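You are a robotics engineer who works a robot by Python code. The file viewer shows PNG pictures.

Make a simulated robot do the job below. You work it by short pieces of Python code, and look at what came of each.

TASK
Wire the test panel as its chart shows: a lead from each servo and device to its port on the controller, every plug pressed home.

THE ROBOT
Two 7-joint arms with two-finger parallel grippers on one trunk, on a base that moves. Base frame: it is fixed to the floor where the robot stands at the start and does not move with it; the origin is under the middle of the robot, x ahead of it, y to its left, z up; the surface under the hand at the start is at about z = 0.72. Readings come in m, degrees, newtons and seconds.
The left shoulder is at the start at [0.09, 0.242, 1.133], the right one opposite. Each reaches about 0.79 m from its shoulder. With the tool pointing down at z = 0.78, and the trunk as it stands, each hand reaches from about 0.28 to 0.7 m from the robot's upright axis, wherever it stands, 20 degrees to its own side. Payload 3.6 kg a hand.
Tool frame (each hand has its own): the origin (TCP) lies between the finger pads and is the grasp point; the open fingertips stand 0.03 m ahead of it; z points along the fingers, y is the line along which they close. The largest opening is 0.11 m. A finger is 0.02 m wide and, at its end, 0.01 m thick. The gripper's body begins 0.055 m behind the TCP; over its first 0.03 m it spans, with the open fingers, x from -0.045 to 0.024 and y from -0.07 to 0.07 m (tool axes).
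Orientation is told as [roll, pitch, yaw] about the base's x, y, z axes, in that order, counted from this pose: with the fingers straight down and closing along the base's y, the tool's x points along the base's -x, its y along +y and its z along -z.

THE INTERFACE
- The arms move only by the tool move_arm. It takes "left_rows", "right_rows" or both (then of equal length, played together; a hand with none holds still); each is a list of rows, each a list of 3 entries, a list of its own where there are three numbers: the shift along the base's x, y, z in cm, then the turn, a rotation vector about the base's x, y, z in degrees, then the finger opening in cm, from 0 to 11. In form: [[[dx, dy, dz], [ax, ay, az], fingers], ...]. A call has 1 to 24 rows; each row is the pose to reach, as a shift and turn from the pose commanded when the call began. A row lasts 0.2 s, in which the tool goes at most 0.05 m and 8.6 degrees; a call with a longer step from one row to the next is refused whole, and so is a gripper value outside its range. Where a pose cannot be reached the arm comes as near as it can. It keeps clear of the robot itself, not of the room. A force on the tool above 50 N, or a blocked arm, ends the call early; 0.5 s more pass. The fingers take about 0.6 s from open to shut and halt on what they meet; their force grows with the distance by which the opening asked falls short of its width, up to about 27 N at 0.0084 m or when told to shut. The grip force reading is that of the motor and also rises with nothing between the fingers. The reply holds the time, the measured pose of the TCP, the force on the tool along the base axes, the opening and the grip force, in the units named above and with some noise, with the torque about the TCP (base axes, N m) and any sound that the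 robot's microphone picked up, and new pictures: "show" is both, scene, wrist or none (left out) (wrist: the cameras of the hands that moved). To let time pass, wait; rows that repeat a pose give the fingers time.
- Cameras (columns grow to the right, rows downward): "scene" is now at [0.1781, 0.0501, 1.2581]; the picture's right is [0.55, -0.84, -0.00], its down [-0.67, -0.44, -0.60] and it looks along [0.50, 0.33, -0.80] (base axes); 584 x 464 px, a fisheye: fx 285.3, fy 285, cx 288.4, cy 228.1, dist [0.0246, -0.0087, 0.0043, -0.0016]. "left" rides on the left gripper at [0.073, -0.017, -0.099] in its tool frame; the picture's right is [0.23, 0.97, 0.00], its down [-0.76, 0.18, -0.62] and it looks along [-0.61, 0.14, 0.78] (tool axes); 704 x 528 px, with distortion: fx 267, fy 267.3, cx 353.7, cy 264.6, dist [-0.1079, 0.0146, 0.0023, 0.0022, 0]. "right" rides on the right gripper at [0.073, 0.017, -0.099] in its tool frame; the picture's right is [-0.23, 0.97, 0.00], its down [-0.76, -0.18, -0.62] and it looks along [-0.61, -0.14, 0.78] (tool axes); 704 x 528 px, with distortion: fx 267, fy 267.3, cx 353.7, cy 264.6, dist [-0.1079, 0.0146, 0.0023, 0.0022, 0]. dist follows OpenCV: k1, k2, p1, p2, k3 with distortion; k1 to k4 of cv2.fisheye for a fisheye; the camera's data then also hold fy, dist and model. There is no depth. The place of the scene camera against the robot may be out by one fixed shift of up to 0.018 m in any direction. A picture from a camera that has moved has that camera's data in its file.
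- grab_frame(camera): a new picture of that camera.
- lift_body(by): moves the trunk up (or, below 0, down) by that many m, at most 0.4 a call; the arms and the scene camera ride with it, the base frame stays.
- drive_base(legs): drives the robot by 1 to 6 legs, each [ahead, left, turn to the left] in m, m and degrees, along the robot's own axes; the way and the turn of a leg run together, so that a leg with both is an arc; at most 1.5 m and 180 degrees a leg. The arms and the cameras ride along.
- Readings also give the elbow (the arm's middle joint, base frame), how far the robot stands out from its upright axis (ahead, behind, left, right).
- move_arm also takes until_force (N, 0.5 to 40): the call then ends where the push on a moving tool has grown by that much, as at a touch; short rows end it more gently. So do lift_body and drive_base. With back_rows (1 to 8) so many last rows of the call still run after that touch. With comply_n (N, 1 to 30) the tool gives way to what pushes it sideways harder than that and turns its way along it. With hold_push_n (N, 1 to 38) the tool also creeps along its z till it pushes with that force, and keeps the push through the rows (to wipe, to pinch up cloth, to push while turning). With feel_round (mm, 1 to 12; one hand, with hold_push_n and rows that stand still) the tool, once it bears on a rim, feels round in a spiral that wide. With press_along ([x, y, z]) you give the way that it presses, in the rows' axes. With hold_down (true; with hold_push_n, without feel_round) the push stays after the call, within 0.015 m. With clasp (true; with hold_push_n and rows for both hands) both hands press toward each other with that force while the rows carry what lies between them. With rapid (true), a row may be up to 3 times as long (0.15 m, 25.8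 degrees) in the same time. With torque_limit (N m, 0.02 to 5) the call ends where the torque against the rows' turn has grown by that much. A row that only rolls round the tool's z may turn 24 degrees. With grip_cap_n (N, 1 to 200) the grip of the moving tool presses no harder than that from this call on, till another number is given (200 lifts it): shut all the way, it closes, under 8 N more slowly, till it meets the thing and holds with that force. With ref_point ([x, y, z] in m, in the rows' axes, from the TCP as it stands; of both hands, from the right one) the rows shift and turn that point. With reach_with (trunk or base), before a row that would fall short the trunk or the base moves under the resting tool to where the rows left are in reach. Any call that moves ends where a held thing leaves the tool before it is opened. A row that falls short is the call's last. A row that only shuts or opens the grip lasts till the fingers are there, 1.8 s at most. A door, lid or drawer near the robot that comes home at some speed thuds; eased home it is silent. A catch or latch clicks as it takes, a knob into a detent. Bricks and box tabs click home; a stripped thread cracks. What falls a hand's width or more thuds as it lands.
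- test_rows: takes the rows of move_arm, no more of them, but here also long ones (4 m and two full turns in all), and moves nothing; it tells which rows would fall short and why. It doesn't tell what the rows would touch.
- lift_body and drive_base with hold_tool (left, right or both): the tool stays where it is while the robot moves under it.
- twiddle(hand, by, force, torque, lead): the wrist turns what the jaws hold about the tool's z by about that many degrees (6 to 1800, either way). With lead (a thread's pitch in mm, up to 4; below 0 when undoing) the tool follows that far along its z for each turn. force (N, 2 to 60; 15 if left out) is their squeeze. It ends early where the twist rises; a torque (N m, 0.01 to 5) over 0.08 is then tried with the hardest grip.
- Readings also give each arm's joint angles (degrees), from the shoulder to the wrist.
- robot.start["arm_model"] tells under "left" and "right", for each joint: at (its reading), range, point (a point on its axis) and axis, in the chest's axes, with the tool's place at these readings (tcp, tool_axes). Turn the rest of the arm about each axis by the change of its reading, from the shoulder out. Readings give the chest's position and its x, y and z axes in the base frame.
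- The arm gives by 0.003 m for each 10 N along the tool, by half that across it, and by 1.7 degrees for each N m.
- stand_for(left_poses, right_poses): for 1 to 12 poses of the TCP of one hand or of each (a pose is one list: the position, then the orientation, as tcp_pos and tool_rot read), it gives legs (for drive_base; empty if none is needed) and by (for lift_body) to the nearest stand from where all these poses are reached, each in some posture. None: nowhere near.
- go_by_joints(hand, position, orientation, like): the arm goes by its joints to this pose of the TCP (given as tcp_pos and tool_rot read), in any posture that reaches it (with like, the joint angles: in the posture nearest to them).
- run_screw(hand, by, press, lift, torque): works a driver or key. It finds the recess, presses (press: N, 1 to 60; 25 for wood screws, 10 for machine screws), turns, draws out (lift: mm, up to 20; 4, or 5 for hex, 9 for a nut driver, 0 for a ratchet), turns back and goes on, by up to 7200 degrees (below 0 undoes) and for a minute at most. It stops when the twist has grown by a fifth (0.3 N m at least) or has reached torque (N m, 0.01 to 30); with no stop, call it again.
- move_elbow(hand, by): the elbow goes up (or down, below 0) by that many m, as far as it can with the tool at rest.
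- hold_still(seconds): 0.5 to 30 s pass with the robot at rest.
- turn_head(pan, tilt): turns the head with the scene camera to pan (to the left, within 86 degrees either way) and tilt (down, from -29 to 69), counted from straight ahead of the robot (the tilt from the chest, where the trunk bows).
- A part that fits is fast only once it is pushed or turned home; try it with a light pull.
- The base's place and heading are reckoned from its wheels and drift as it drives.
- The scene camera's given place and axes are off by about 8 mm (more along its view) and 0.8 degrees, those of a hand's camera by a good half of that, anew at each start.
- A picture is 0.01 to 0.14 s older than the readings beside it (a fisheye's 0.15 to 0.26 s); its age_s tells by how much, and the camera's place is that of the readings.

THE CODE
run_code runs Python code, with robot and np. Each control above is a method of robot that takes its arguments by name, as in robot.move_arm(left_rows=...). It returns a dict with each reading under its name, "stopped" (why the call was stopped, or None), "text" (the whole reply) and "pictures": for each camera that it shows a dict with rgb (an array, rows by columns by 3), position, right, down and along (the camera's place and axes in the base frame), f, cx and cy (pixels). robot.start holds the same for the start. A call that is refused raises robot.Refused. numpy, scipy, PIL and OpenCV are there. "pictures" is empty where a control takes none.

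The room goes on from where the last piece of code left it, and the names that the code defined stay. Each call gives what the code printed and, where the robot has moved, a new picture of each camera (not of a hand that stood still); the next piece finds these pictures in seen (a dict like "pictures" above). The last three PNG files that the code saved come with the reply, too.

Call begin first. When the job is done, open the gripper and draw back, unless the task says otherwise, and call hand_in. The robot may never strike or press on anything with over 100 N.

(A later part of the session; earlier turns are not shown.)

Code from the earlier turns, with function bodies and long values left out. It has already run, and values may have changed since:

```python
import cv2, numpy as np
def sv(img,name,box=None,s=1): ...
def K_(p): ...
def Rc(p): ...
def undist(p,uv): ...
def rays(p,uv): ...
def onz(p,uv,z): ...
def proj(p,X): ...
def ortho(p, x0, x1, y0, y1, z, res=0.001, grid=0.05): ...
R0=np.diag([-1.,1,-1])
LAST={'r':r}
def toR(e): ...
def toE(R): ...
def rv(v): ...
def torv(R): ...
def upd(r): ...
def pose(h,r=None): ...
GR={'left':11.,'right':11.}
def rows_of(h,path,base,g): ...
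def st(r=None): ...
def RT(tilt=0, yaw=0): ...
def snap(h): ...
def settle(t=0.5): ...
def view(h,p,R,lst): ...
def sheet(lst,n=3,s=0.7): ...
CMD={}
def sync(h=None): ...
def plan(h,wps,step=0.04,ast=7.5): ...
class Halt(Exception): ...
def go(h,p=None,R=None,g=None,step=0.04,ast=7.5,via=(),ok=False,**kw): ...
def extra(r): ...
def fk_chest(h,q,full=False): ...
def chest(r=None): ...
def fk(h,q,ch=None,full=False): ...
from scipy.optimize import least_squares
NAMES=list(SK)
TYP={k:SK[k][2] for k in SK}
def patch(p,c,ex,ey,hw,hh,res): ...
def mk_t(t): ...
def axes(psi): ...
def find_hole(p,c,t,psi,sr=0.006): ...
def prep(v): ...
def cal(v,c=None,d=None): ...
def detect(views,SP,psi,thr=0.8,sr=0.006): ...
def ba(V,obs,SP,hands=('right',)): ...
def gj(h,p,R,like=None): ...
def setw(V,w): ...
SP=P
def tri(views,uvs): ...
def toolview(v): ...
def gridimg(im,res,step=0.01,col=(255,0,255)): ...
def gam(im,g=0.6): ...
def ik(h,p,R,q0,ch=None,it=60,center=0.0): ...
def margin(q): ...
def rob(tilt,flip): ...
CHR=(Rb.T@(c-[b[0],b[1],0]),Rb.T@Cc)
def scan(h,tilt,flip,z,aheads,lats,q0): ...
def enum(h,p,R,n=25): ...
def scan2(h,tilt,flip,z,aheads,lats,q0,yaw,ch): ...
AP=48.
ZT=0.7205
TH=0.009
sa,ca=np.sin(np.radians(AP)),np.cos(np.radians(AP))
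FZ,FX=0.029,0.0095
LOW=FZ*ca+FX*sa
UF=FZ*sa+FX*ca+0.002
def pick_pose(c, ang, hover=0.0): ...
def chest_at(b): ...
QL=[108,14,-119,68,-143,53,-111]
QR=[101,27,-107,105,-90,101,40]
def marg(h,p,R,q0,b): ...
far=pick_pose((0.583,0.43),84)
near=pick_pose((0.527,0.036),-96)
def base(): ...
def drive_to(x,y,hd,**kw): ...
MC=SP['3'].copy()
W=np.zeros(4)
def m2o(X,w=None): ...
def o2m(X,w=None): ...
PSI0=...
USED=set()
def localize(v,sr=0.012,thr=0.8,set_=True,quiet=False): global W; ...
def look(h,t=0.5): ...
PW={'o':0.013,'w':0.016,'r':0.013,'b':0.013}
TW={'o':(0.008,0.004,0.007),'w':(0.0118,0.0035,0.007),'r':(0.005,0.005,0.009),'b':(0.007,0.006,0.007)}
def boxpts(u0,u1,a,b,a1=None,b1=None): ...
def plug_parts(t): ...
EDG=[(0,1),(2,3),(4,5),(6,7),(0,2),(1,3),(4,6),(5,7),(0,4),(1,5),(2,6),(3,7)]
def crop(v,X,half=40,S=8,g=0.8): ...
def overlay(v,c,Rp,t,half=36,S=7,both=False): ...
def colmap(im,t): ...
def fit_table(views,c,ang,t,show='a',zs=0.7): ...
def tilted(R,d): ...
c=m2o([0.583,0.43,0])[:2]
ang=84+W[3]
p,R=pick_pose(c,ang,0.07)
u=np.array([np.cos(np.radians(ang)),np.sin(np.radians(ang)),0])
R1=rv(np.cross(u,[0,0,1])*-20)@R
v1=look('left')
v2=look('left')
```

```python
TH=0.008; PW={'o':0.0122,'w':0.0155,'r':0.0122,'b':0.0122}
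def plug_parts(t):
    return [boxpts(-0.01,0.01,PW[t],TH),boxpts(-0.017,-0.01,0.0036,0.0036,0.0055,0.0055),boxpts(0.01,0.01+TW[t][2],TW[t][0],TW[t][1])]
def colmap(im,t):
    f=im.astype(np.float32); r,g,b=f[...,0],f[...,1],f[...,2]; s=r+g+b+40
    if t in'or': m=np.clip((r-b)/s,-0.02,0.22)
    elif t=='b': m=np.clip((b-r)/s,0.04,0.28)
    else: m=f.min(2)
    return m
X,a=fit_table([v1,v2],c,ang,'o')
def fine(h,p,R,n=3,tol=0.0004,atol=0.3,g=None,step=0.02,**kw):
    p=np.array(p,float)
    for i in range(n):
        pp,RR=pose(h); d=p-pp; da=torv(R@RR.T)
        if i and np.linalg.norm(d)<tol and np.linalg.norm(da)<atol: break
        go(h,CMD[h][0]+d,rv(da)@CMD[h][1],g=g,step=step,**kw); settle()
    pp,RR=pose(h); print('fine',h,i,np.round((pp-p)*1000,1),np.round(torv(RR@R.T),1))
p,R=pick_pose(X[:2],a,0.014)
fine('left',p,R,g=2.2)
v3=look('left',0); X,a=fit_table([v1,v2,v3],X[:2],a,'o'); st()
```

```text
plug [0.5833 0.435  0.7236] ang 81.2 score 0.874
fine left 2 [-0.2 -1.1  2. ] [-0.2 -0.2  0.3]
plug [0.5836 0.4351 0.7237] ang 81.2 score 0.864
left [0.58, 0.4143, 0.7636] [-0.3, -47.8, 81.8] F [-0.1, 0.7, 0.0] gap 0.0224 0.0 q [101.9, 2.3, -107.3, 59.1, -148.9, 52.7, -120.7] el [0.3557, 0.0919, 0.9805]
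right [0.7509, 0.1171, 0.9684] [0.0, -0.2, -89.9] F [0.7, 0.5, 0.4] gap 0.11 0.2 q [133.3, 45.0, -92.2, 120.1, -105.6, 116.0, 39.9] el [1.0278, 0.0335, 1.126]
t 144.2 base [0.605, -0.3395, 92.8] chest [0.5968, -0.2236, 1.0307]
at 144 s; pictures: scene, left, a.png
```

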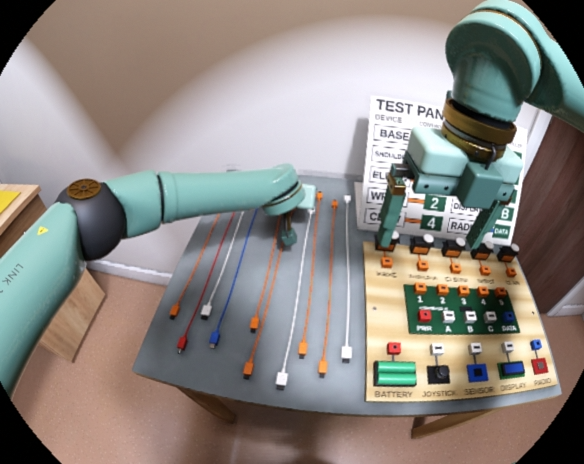

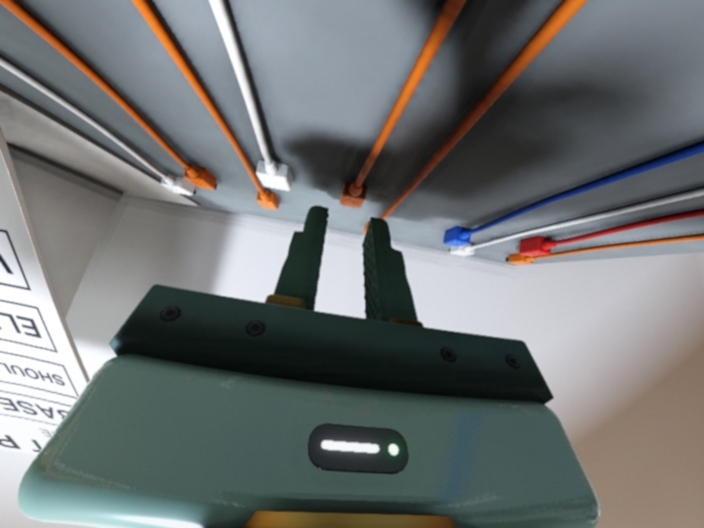

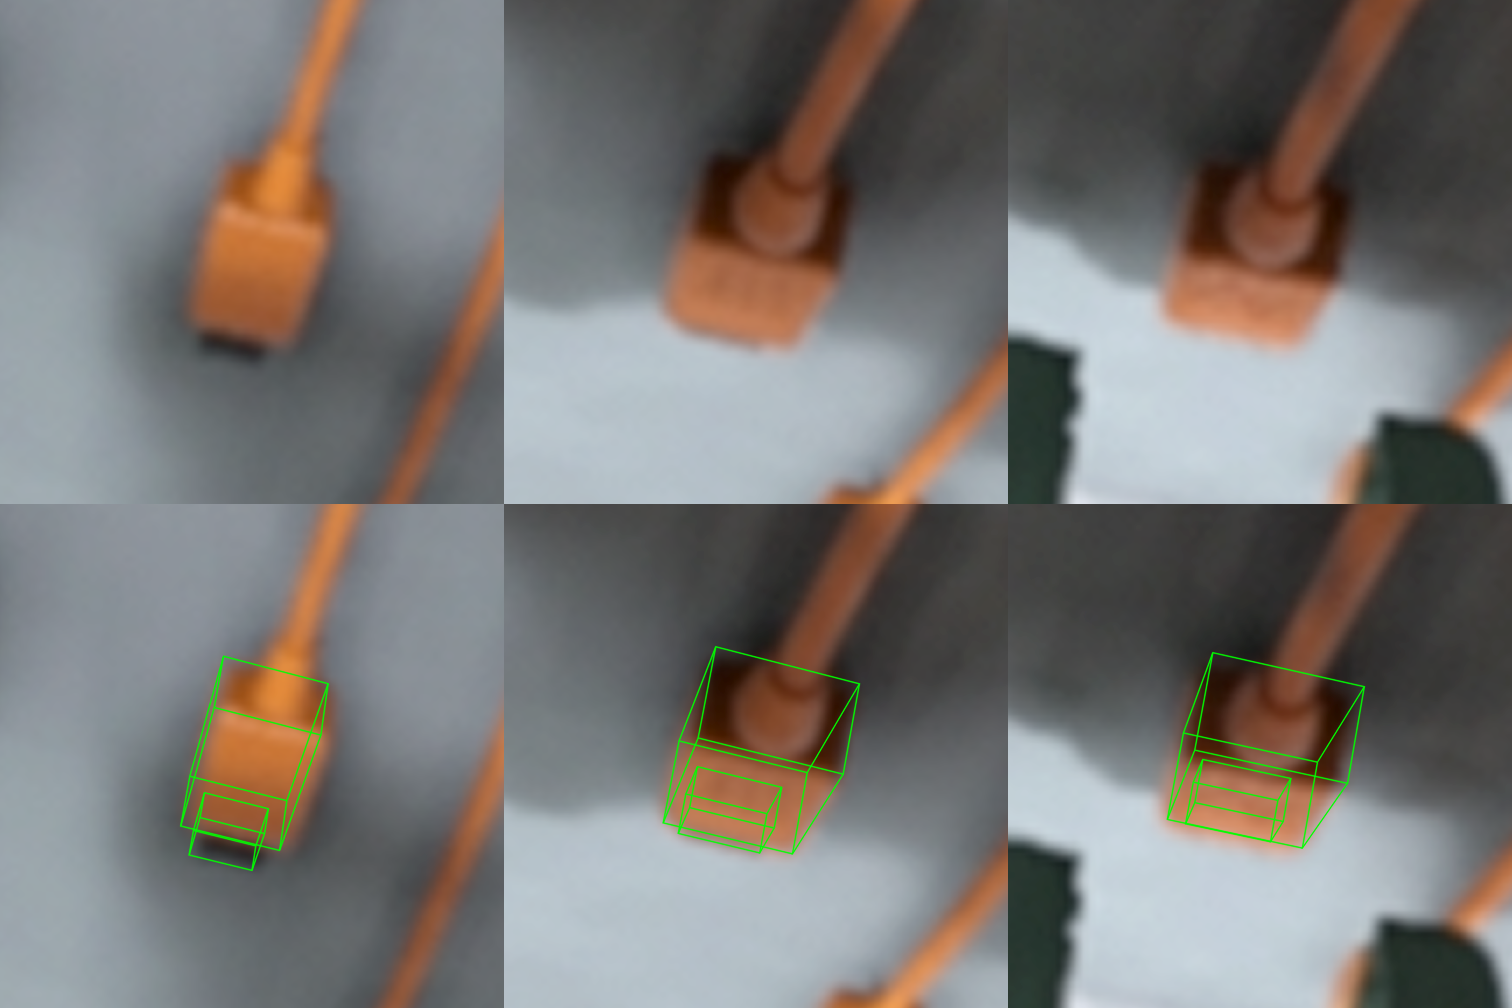

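```python
def rel(h,d,da=(0,0,0),n=1,hold=0,**kw):
    d=np.array(d,float); da=np.array(da,float)
    rows=[[list(d*100*i/n),list(da*i/n),GR[h]] for i in range(1,n+1)]; rows+=[rows[-1]]*hold
    r=upd(robot.move_arm(**{h+'_rows':rows},**kw)); CMD[h]=(CMD[h][0]+d,rv(da)@CMD[h][1]); return r
p0=pose('left')[0]; c0=snap('left')['position']; print((CMD['left'][0]-p0)*1000)
for d in [(0,0,0),(0,0,0),(0,0,1),(0,0,1),(0,0,1),(0,0,-1),(0,0,-1),(0,0,-1),(1,0,0),(1,0,0),(-1,0,0),(-1,0,0),(0,1,0),(0,1,0),(0,-1,0),(0,-1,0)]:
    r=rel('left',np.array(d)/1000); a1=pose('left')[0]; settle(); s=snap('left')
    print(d,np.round((a1-p0)*1000,1),np.round((pose('left')[0]-p0)*1000,1),np.round((s['position']-c0)*1000,1),LAST['r']['left_tool_rot'],LAST['r']['left_joint angles'],LAST['r']['chest position'])
```

```text
[ 2.5154  2.5995 -1.9413]
(0, 0, 0) [0. 0. 0.] [0. 0. 0.] [ 0.  -0.1  0. ] [-0.3, -47.8, 81.8] [101.9, 2.3, -107.3, 59.1, -148.9, 52.7, -120.7] [0.5968, -0.2236, 1.0307]
(0, 0, 0) [ 0.   0.  -0.1] [ 0.   0.  -0.1] [ 0.   0.  -0.1] [-0.3, -47.8, 81.8] [101.9, 2.3, -107.3, 59.1, -148.9, 52.7, -120.7] [0.5968, -0.2236, 1.0307]
(0, 0, 1) [ 2.1  1.8 -0.6] [ 2.2  1.7 -0.6] [ 0.7  1.3 -0.6] [-0.3, -47.8, 81.8] [101.8, 1.9, -107.2, 58.3, -148.5, 52.4, -121.2] [0.5968, -0.2236, 1.0307]
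(0, 0, 1) [2.1 1.8 0.1] [1.9 2.  0.1] [1.2 1.2 1.8] [-0.3, -47.8, 81.8] [102.0, 2.0, -107.3, 58.6, -148.5, 52.6, -121.1] [0.5968, -0.2236, 1.0307]
(0, 0, 1) [0.7 1.4 2. ] [0.5 1.6 2. ] [-0.4  0.4  1.8] [-0.3, -47.8, 81.8] [102.2, 2.2, -107.3, 58.9, -148.4, 52.8, -121.2] [0.5968, -0.2236, 1.0307]
(0, 0, -1) [1.6 2.7 1.1] [1.8 2.5 1.1] [0.1 1.7 1.6] [-0.3, -47.8, 81.8] [102.0, 2.0, -107.2, 58.5, -148.4, 52.6, -121.3] [0.5968, -0.2236, 1.0306]
(0, 0, -1) [2.4 2.7 0.5] [2.3 2.7 0.4] [-0.5  1.2  0.1] [-0.3, -47.8, 81.8] [102.0, 2.0, -107.3, 58.6, -148.5, 52.6, -121.1] [0.5968, -0.2236, 1.0306]
(0, 0, -1) [ 3.3  0.5 -1.5] [ 3.4  0.5 -1.5] [ 1.8  2.1 -0.6] [-0.3, -47.8, 81.8] [101.8, 1.8, -107.3, 58.3, -148.6, 52.5, -121.1] [0.5968, -0.2236, 1.0306]
(1, 0, 0) [ 3.4  0.5 -1.5] [ 3.3  0.5 -1.5] [ 1.8  2.2 -0.6] [-0.3, -47.8, 81.8] [101.8, 1.8, -107.3, 58.3, -148.6, 52.5, -121.1] [0.5968, -0.2236, 1.0307]
(1, 0, 0) [ 4.7  2.2 -1.1] [ 4.6  2.2 -1. ] [ 2.7  1.3 -1.8] [-0.3, -47.8, 81.8] [101.7, 1.5, -107.3, 57.8, -148.5, 52.4, -121.1] [0.5968, -0.2236, 1.0307]
(-1, 0, 0) [ 3.5  0.7 -1.8] [ 3.6  0.7 -1.8] [ 0.6  0.8 -0.9] [-0.3, -47.8, 81.8] [101.7, 1.7, -107.4, 58.2, -148.6, 52.5, -120.9] [0.5968, -0.2236, 1.0307]
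(-1, 0, 0) [ 2.4  0.6 -2.3] [ 2.3  0.6 -2.2] [ 1.1  2.2 -0.8] [-0.3, -47.8, 81.8] [101.8, 1.8, -107.3, 58.2, -148.5, 52.4, -121.1] [0.5968, -0.2236, 1.0306]
(0, 1, 0) [ 3.7  2.7 -0.3] [ 3.7  2.7 -0.3] [ 1.2  2.7 -0.7] [-0.3, -47.8, 81.8] [101.7, 1.7, -107.3, 57.9, -148.4, 52.3, -121.2] [0.5968, -0.2236, 1.0307]
(0, 1, 0) [ 1.5  3.6 -2.2] [ 1.6  3.5 -2.3] [ 0.   4.6 -2.2] [-0.3, -47.8, 81.8] [101.6, 1.7, -107.3, 57.5, -148.2, 52.0, -121.4] [0.5968, -0.2236, 1.0307]
(0, -1, 0) [ 1.7  2.1 -2.5] [ 1.8  2.  -2.4] [-0.1  2.5 -1.3] [-0.3, -47.8, 81.8] [101.7, 1.7, -107.3, 57.8, -148.4, 52.1, -121.2] [0.5968, -0.2236, 1.0307]
(0, -1, 0) [ 1.1  1.2 -3. ] [ 1.1  1.4 -2.9] [-1.2  2.  -3.3] [-0.3, -47.8, 81.8] [101.7, 2.0, -107.4, 58.5, -148.8, 52.3, -120.8] [0.5968, -0.2236, 1.0307]
at 161 s; pictures: scene
```

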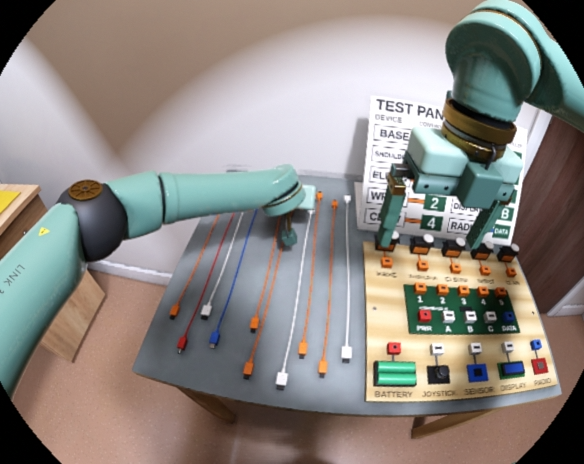

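```python
NE={'left':0,'right':0}; EP={'left':np.zeros(3),'right':np.zeros(3)}
def look(h,t=0.5,upd_=True):
    if t: settle(t)
    v=snap(h); prep(v)
    if upd_:
        if np.linalg.norm(CMD[h][0]-EP[h])>0.06: NE[h]=min(NE[h],0.5)
        NE[h]=min(NE[h]+1,4); k=1/NE[h]; EP[h]=CMD[h][0].copy()
        d=v['mp']-CMD[h][0]
        if np.linalg.norm(d)>0.0035: k=1; NE[h]=1
        CMD[h]=(CMD[h][0]+k*d, rv(k*torv(v['mR']@CMD[h][1].T))@CMD[h][1])
        v['mp'],v['mR']=CMD[h][0].copy(),CMD[h][1].copy()
    return cal(v)
def sync(h=None):
    for k in ([h] if h else ['left','right']): CMD[k]=pose(k); NE[k]=0.5
sync('left'); look('left',0)
p,R=pick_pose(X[:2],a,0.018); go('left',p,R); look('left')
p,R=pick_pose(X[:2],a,0.010); go('left',p,R); v4=look('left')
X,a=fit_table([v1,v2,v4],X[:2],a,'o',show=None)
p,R=pick_pose(X[:2],a,0.004); go('left',p,R); v5=look('left')
r=rel('left',[0,0,-0.008],n=12,until_force=2.5); print(extra(r),r['left_tcp_pos'],r['left_ft_force'])
r=settle(1.0); print(r['left_tcp_pos'],r['left_mean force']); sync('left'); v6=look('left',0); print(v6['mp'],pick_pose(X[:2],a)[0])
sv(np.hstack([overlay(v,X,rv([0,0,a]),'o',half=45,S=6,both=True) for v in (v5,v6)]),'a')
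```

```text
plug [0.5838 0.4372 0.7218] ang 81.0 score 0.802
STOPPED: stopped in row 11 (left hand): the force on the tool changed by as much as was asked; the commanded pose now lies on the row's line, as far along as the tool got
left joints allow a turn about the tool's z of: [80.0, -310.0] | stopped in row 11 (left hand): the force on the tool changed by as much as was asked; the commanded pose now lies on the row's line, as far along as the tool got [0.5806, 0.4187, 0.7477] [0.1, -0.9, -0.3]
[0.5806, 0.4187, 0.7478] [0.23, -0.01, 0.11]
[0.5804 0.4185 0.7477] [0.5807 0.4175 0.7476]
at 168 s; pictures: scene, left, a.png
```

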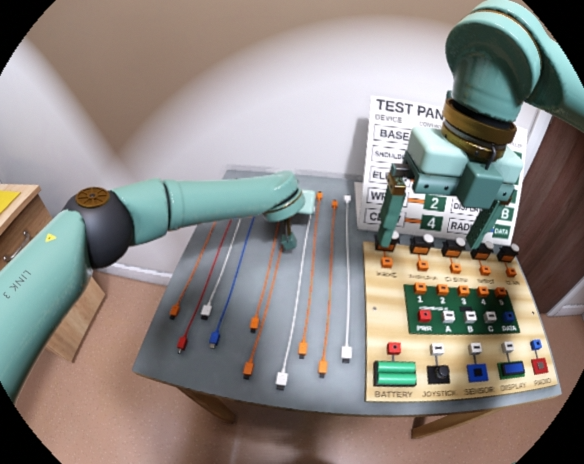

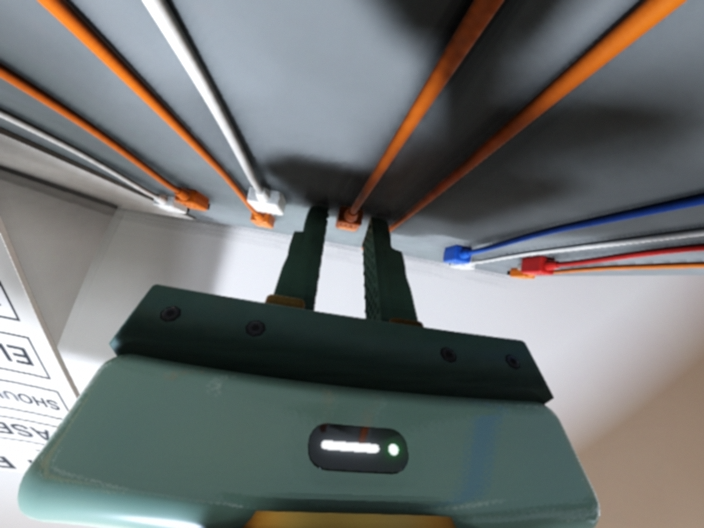

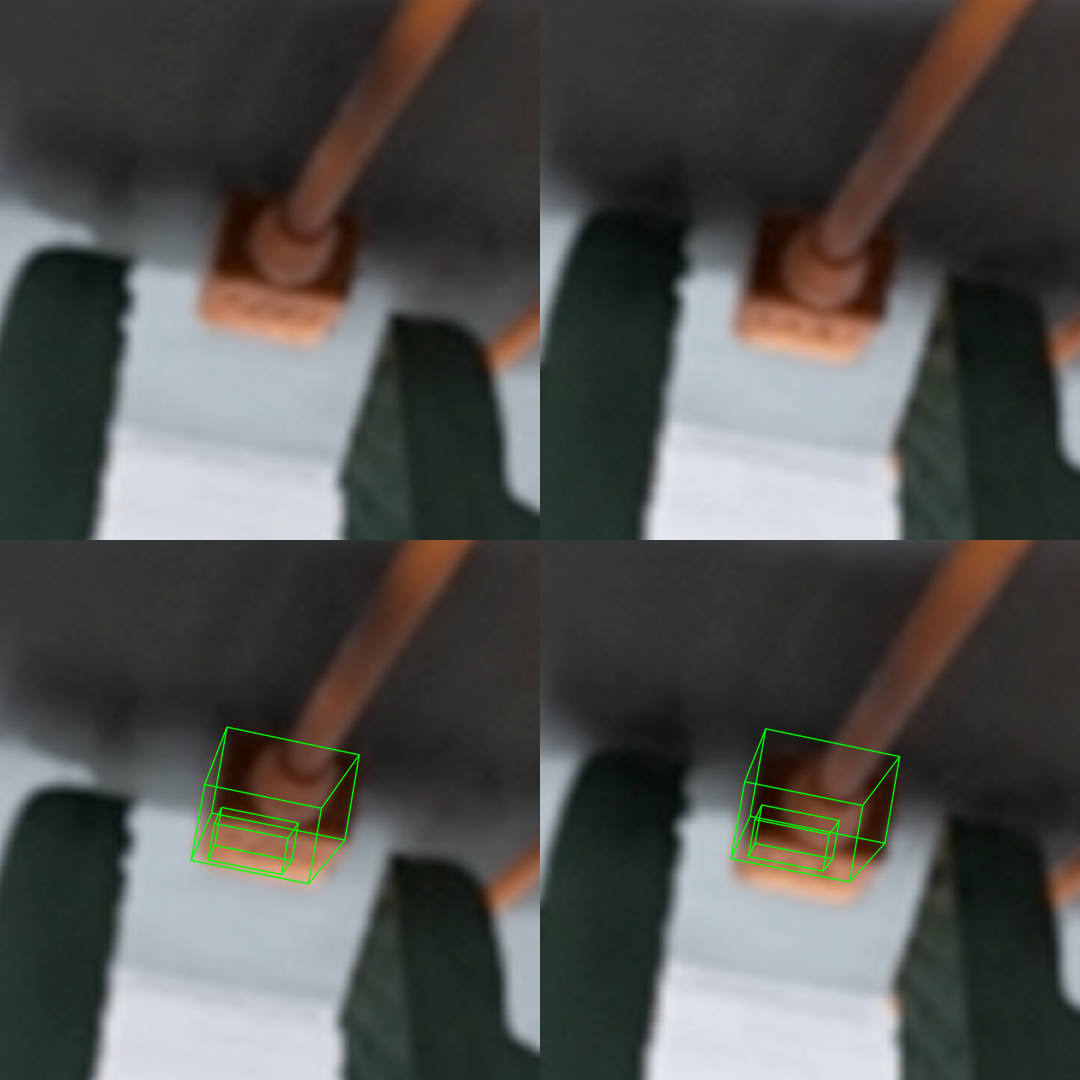

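```python
ZT=0.7200
u=np.array([np.cos(np.radians(a)),np.sin(np.radians(a)),0])
rel('left',-0.0025*u); settle()
v7=look('left',0)
GR['left']=0; r=rel('left',[0,0,0],hold=4); print(r['left_finger_gap'],r['left_grasp_force'],r['left_ft_force'],extra(r))
v8=look('left')
r=rel('left',-0.015*u+[0,0,0.04],n=4); v9=look('left'); st()
def ncrop(v,X,half=45,S=6): return crop(v,X,half,S,0.7)[0]
TIPC=np.array([-0.002,0,0.028])
sv(np.hstack([ncrop(toolview(v),TIPC) for v in (v7,v8,v9)]),'a')
```

```text
0.0121 27.1 [-0.5, -0.2, -0.9] left joints allow a turn about the tool's z of: [80.0, -300.0]
left [0.5771, 0.4004, 0.7894] [0.1, -48.1, 81.2] F [0.5, -0.3, -0.2] gap 0.0121 27.1 q [106.1, 5.7, -108.3, 68.2, -150.1, 57.1, -118.5] el [0.3369, 0.0925, 1.0038]
right [0.7509, 0.1171, 0.9684] [0.0, -0.1, -89.9] F [-0.4, 0.5, 0.6] gap 0.11 0.1 q [133.3, 45.0, -92.2, 120.1, -105.6, 116.0, 39.9] el [1.0278, 0.0335, 1.126]
t 172.3 base [0.605, -0.3395, 92.8] chest [0.5968, -0.2236, 1.0306]
at 172 s; pictures: scene, left, a.png
```

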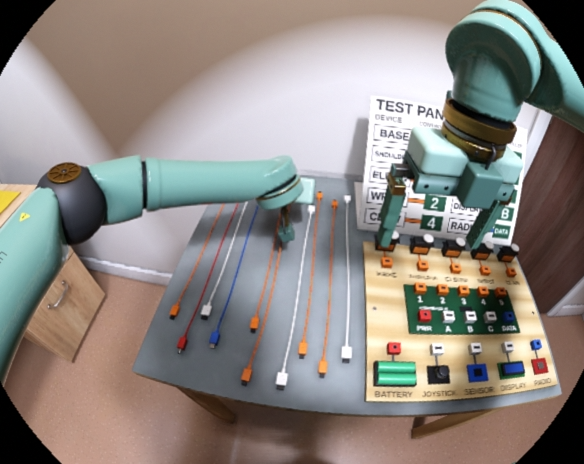

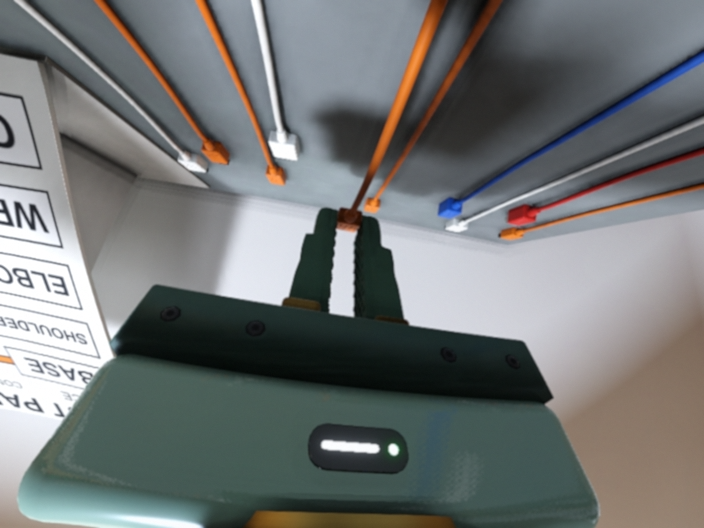

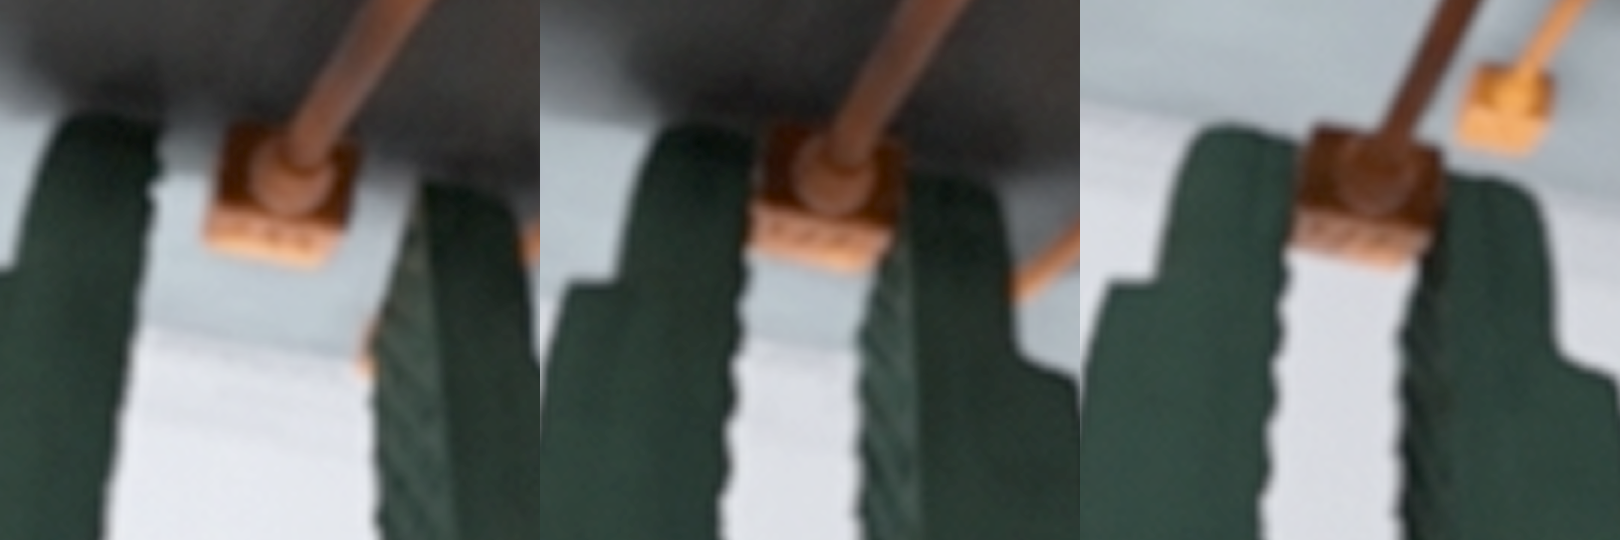

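```python
UT=np.array([-ca,0,sa]); WT=np.array([-sa,0,-ca]); RP0=np.c_[UT,np.cross(WT,UT),WT]
CP0=UT*(UF-0.010)+WT*(TH/2-LOW-0.0006); print(CP0)
HP={'left':(CP0.copy(),RP0.copy()),'right':(CP0.copy(),RP0.copy())}
def plug_now(h):
    p,R=CMD[h]; return p+R@HP[h][0],R@HP[h][1]
def tool_for(h,c,Rp):
    R=Rp@HP[h][1].T; return np.array(c)-R@HP[h][0],R
def RPl(ang,dip=0): return rv([0,0,ang])@rv([0,dip,0])
def test(h,p,R,via=()):
    path=plan(h,list(via)+[(p,R)],0.1,20)
    return robot.test_rows(**{h+'_rows':rows_of(h,path,CMD[h],GR[h])})['text']
print(plug_now('left'))
p,R=tool_for('left',[0.583,0.415,0.76],RPl(81-8,20)); print(test('left',p,R))
go('left',p,R,step=0.01,ast=4); settle(); s=snap('scene'); st()
sv(s,'a',(200,120,400,420),4)
```

```text
[0.0038 0.     0.0302]
(array([0.5807, 0.4206, 0.7648]), array([[ 0.1517, -0.9884,  0.0004],
       [ 0.9884,  0.1517, -0.0019],
       [ 0.0018,  0.0007,  1.    ]]))
every row is in reach
left [0.5789, 0.4043, 0.7864] [-0.1, -28.1, 72.8] F [0.5, -1.2, -0.4] gap 0.012 27.0 q [106.5, -1.8, -103.6, 45.5, -114.2, 63.6, -164.5] el [0.3792, 0.0946, 1.009]
right [0.7509, 0.1171, 0.9683] [0.0, -0.2, -89.9] F [0.1, 0.1, -0.8] gap 0.11 0.2 q [133.3, 45.0, -92.2, 120.1, -105.6, 116.0, 39.9] el [1.0278, 0.0335, 1.126]
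t 174.5 base [0.605, -0.3395, 92.8] chest [0.5968, -0.2235, 1.0306]
at 174 s; pictures: scene, left, a.png
```

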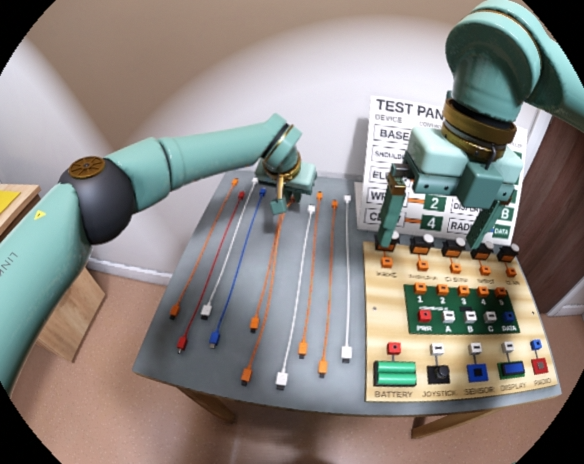

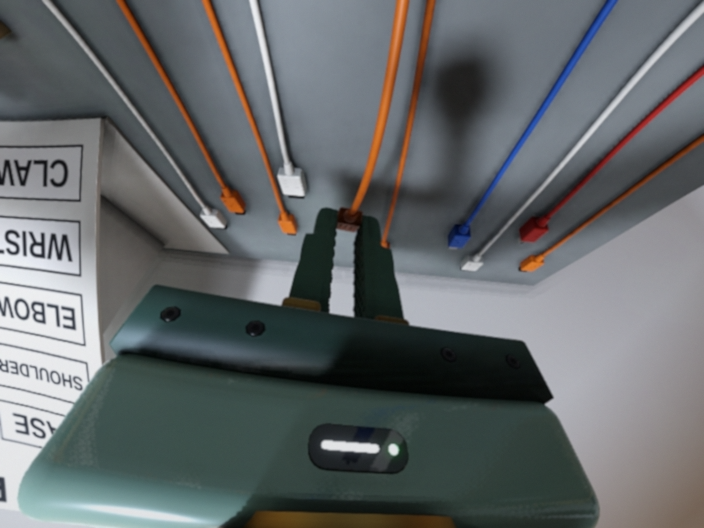

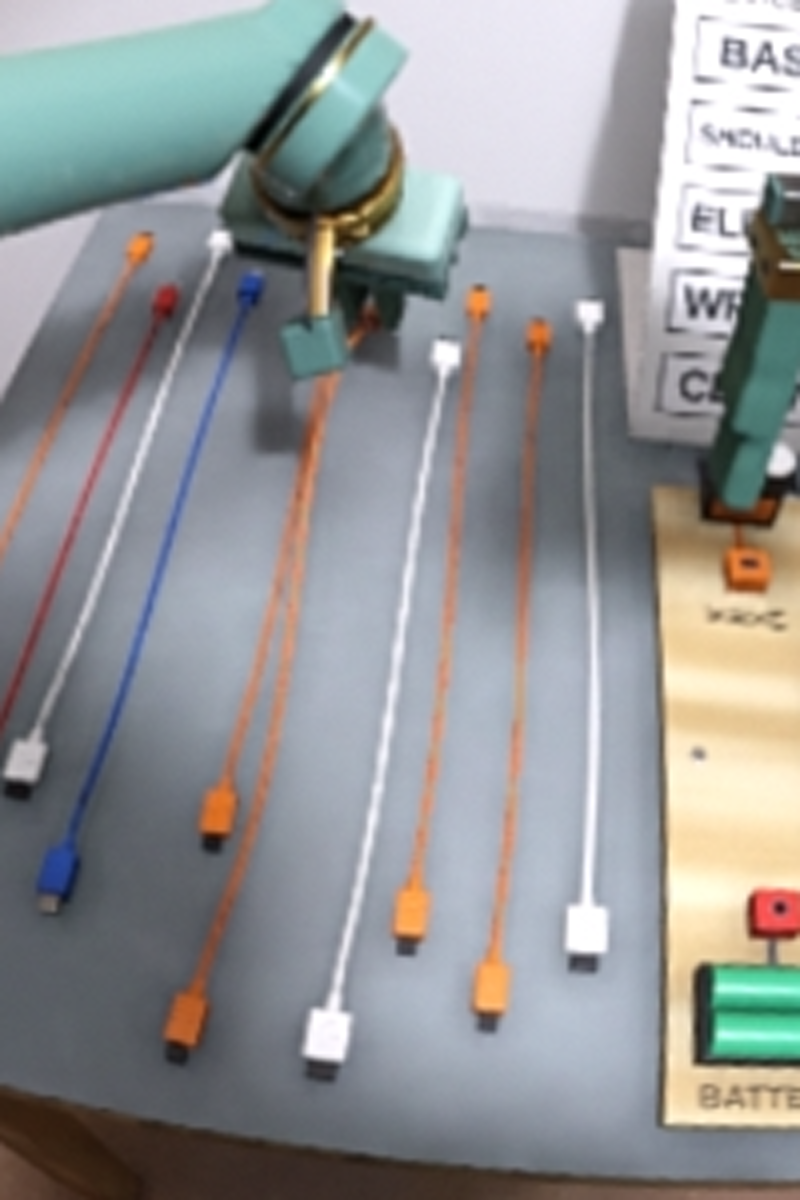

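```python
def uvec(a): return np.array([np.cos(np.radians(a)),np.sin(np.radians(a)),0])
AIM={}
def aim(h,c,ang,t,via=(),back=22):
    p,R=pick_pose(c,ang,0.065); u=uvec(ang)
    R1=rv(np.cross(u,[0,0,1])*-back)@R
    go(h,p-u*0.015,R1,g=4.5,via=via); v1=look(h)
    X,a=fit_table([v1],c,ang,t,show=None,zs=0.15)
    p,R=pick_pose(X[:2],a,0.05); R1=rv(np.cross(u,[0,0,1])*-back)@R
    go(h,p-u*0.015,R1); v2=look(h)
    p,R=pick_pose(X[:2],a,0.025); go(h,p,R); v3=look(h)
    X,a=fit_table([v1,v2,v3],X[:2],a,t,zs=0.15)
    AIM[h]=(X,a,t,[v1,v2,v3]); print(LAST['r'][h+'_joint angles'])
    return X,a
aim('right',(0.527,0.022),-99,'o',via=[([0.62,0.08,0.95],None)])
```

```text
plug [0.5245 0.0236 0.7241] ang -100.1 score 0.932
plug [0.5252 0.0233 0.724 ] ang -100.1 score 0.817
[91.8, 5.9, -91.6, 82.0, -91.0, 104.5, 53.0]
at 180 s; pictures: scene, right, a.png
```

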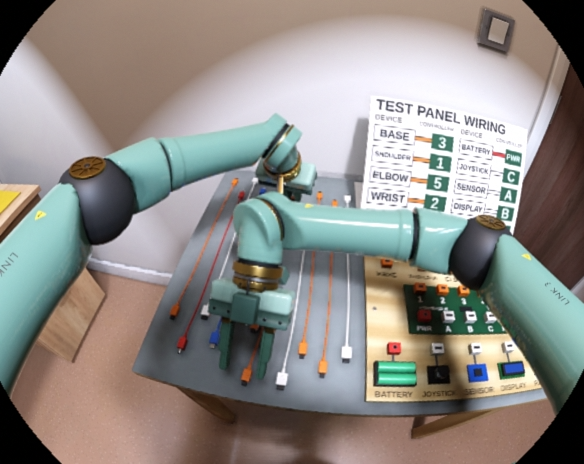

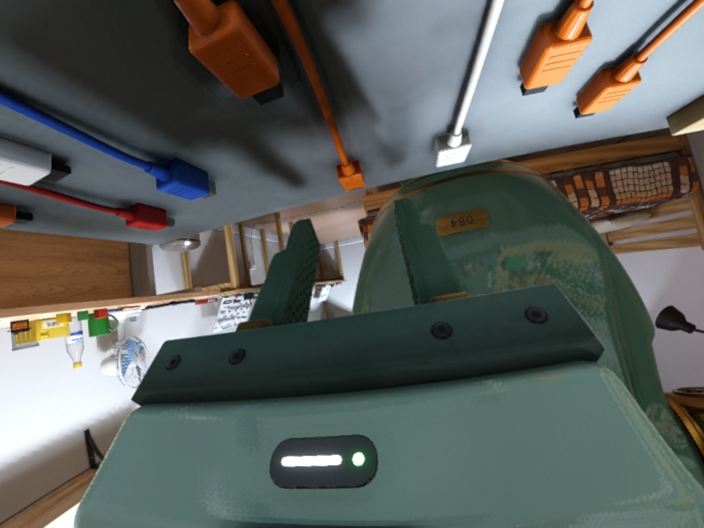

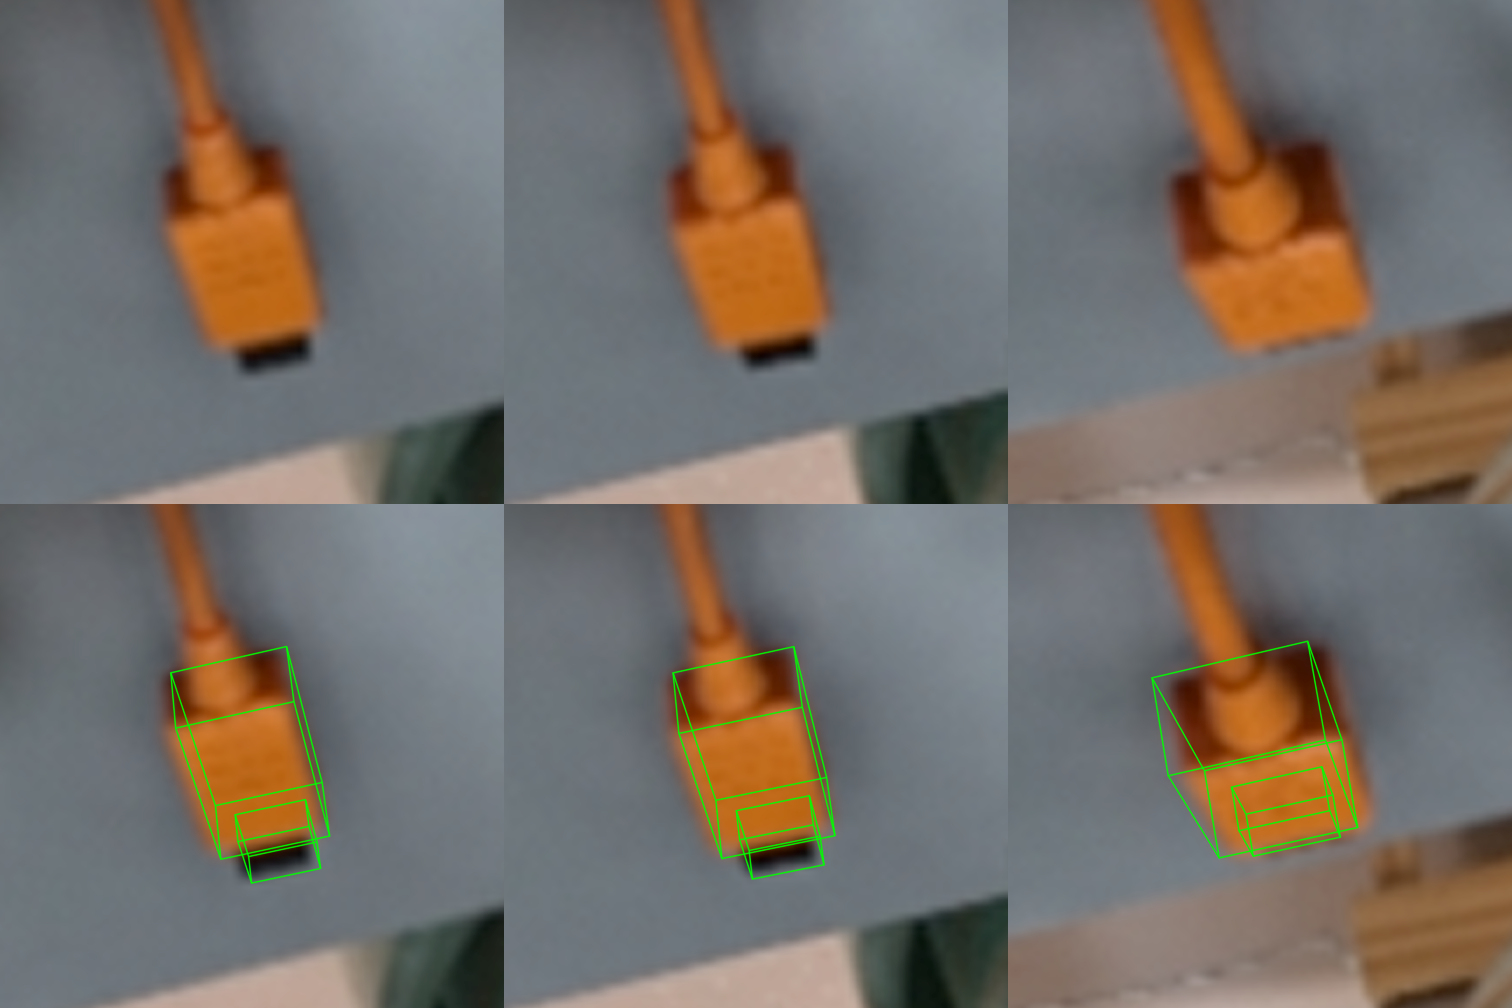

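```python
GV={}
def grab(h,du=0.0,dl=0.0,op=None):
    X,a,t,vs=AIM[h]; u=uvec(a); c=X+du*u+dl*np.cross([0,0,1],u)
    p,R=pick_pose(c[:2],a,0.013); go(h,p,R,g=op or round(PW[t]*100+0.9,1)); look(h)
    p,R=pick_pose(c[:2],a,0.004); go(h,p,R); va=look(h)
    c0=CMD[h][0].copy()
    r=rel(h,[0,0,-0.008],n=12,until_force=2.5)
    if not r['stopped']: raise Halt('no touch')
    settle(); sync(h); vb=look(h,0)
    dz=vb['mp'][2]-pick_pose(c[:2],a)[0][2]; print('touch dz %.1f mm'%(dz*1000), LAST['r'][h+'_mean force'])
    if dz>0.0025:
        sv(np.hstack([ncrop(toolview(v),TIPC) for v in (va,vb)]),'a'); raise Halt('early touch')
    GR[h]=0; r=rel(h,[0,0,0],hold=4); print('gap',r[h+'_finger_gap'],r[h+'_grasp_force'],r[h+'_ft_force'])
    vc=look(h)
    if abs(r[h+'_finger_gap']-PW[t])>0.002:
        sv(np.hstack([ncrop(toolview(v),TIPC) for v in (vb,vc)]),'a'); raise Halt('gap')
    HP[h]=(CP0.copy(),RP0.copy())
    rel(h,-0.003*u+[0,0,0.02],n=3); vd=look(h)
    GV[h]=(vb,vc,vd)
    sv(np.hstack([np.vstack([ncrop(toolview(v),TIPC,36,7),overlay(toolview(v),*HP[h],t)]) for v in (vb,vc,vd)]),'a')
grab('right'); st()
```

```text
STOPPED: stopped in row 6 (right hand): the force on the tool changed by as much as was asked; the commanded pose now lies on the row's line, as far along as the tool got
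touch dz 1.0 mm [0.17, -0.4, 0.96]
gap 0.012 26.9 [0.4, -0.8, 0.0]
left [0.5806, 0.4038, 0.7884] [-0.1, -28.1, 72.8] F [0.3, 0.0, 0.2] gap 0.012 26.6 q [106.4, -1.9, -103.6, 45.3, -114.2, 63.6, -164.5] el [0.3803, 0.0958, 1.008]
right [0.5274, 0.0457, 0.7664] [0.1, -48.0, -100.2] F [0.6, -0.8, 0.2] gap 0.012 27.1 q [91.4, 6.5, -91.9, 82.1, -91.0, 104.1, 52.7] el [0.8295, 0.1086, 0.9309]
t 188.4 base [0.605, -0.3395, 92.8] chest [0.5967, -0.2235, 1.0306]
at 188 s; pictures: scene, right, a.png
```

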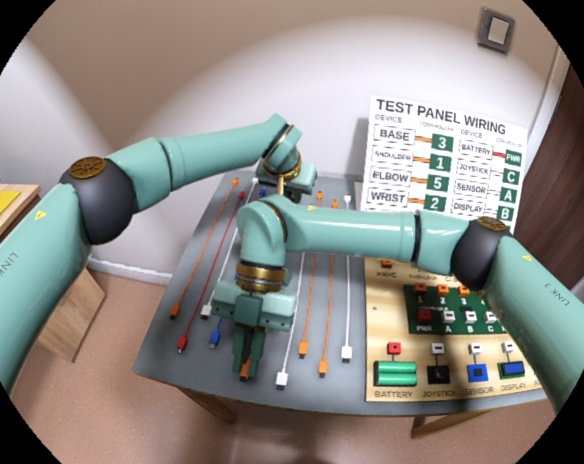

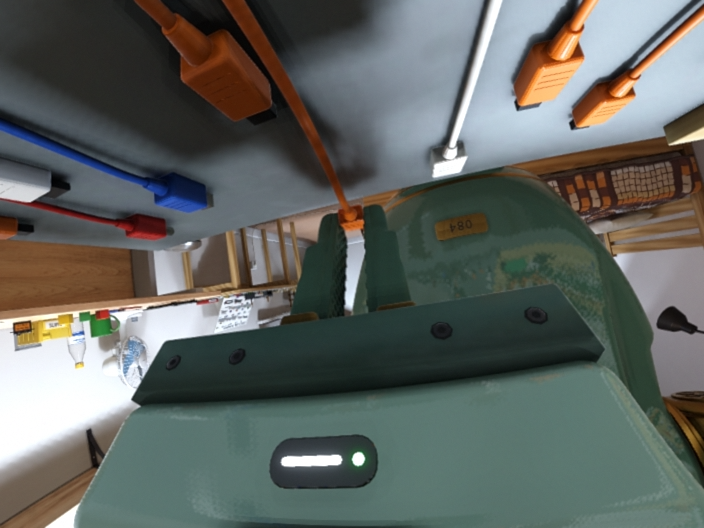

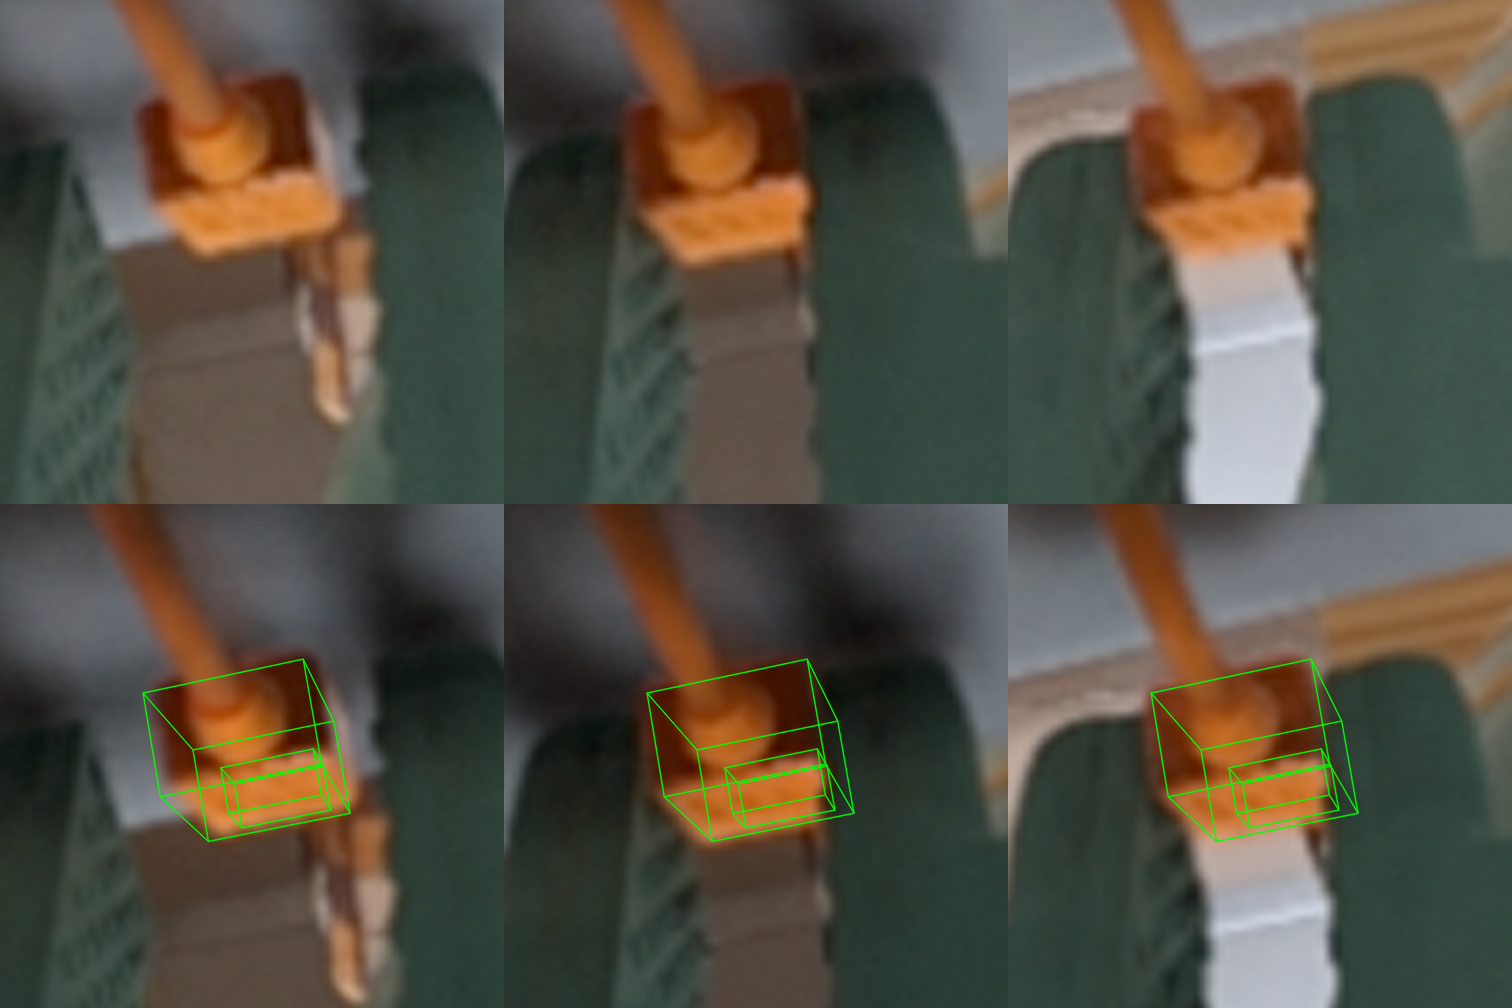

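```python
def go2(L,Rr,step=0.025,ast=6):
    # L,Rr: lists of (p,R) waypoints of equal length
    paths={'left':[],'right':[]}; cur={h:CMD[h] for h in paths}
    for wl,wr in zip(L,Rr):
        tg={'left':wl,'right':wr}; n=1
        for h in tg:
            p,R=tg[h]; p=cur[h][0] if p is None else np.array(p,float); R=cur[h][1] if R is None else R; tg[h]=(p,R)
            n=max(n,int(np.ceil(max(np.linalg.norm(p-cur[h][0])/step,np.linalg.norm(torv(R@cur[h][1].T))/ast))))
        for h in tg:
            d=torv(tg[h][1]@cur[h][1].T)
            paths[h]+=[(cur[h][0]+(tg[h][0]-cur[h][0])*i/n,rv(d*i/n)@cur[h][1]) for i in range(1,n+1)]
            cur[h]=tg[h]
    while paths['left']:
        ch={h:paths[h][:22] for h in paths}; paths={h:paths[h][22:] for h in paths}
        kw={h+'_rows':rows_of(h,ch[h],CMD[h],GR[h]) for h in ch}
        tx=robot.test_rows(**kw)['text']
        if 'short' in tx or 'out of reach' in tx: raise Halt('TEST '+tx)
        r=upd(robot.move_arm(**kw))
        for h in ch: CMD[h]=ch[h][-1]
        bad=[h for h in ch if np.linalg.norm(pose(h)[0]-CMD[h][0])>0.012]
        if r['stopped'] or bad or 'out of reach' in r['text']:
            msg=extra(r); settle(); sync(); raise Halt(msg)
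    return r
def rp(a,l,z):
    b=base(); return rv([0,0,b[2]])@[a,l,z]+[b[0],b[1],0]
def rR(tilt,yaw):
    return rv([0,0,base()[2]])@rv([0,-tilt,0])@rv([0,0,yaw])@R0
def relpos(h):
    b=base(); return rv([0,0,-b[2]])@(CMD[h][0]-[b[0],b[1],0])
print(relpos('left'),relpos('right'))
go2([(CMD['left'][0]+[0,-0.035,0.07],None)],[(CMD['right'][0]+[0,0.0,0.09],None)])
go2([(rp(0.66,0.08,0.89),rR(15,10))],[(rp(0.42,-0.06,0.89),rR(-25,180))])
r=upd(robot.drive_base(legs=[[-0.13,0,0]])); settle(); sync()
go2([(rp(0.60,0.14,0.91),rR(5,30))],[(rp(0.50,-0.12,0.91),rR(0,180))])
st()
```

```text
[ 0.7445 -0.0112  0.7885] [0.3882 0.0573 0.7679]
left [0.4414, 0.1219, 0.9103] [-2.4, -4.2, 123.1] F [-0.4, 0.4, -0.2] gap 0.012 26.9 q [128.7, 28.3, -105.6, 89.2, -106.6, 98.7, -122.0] el [0.2239, -0.083, 1.1168]
right [0.7054, 0.0332, 0.9083] [-0.1, -0.2, -87.0] F [0.5, -0.3, -0.9] gap 0.0119 27.0 q [123.7, 34.5, -94.6, 110.4, -111.7, 108.7, 40.4] el [0.9834, -0.0506, 1.0944]
t 196.5 base [0.6121, -0.4696, 92.9] chest [0.6032, -0.3553, 1.0316]
at 197 s; pictures: scene, right, left
```

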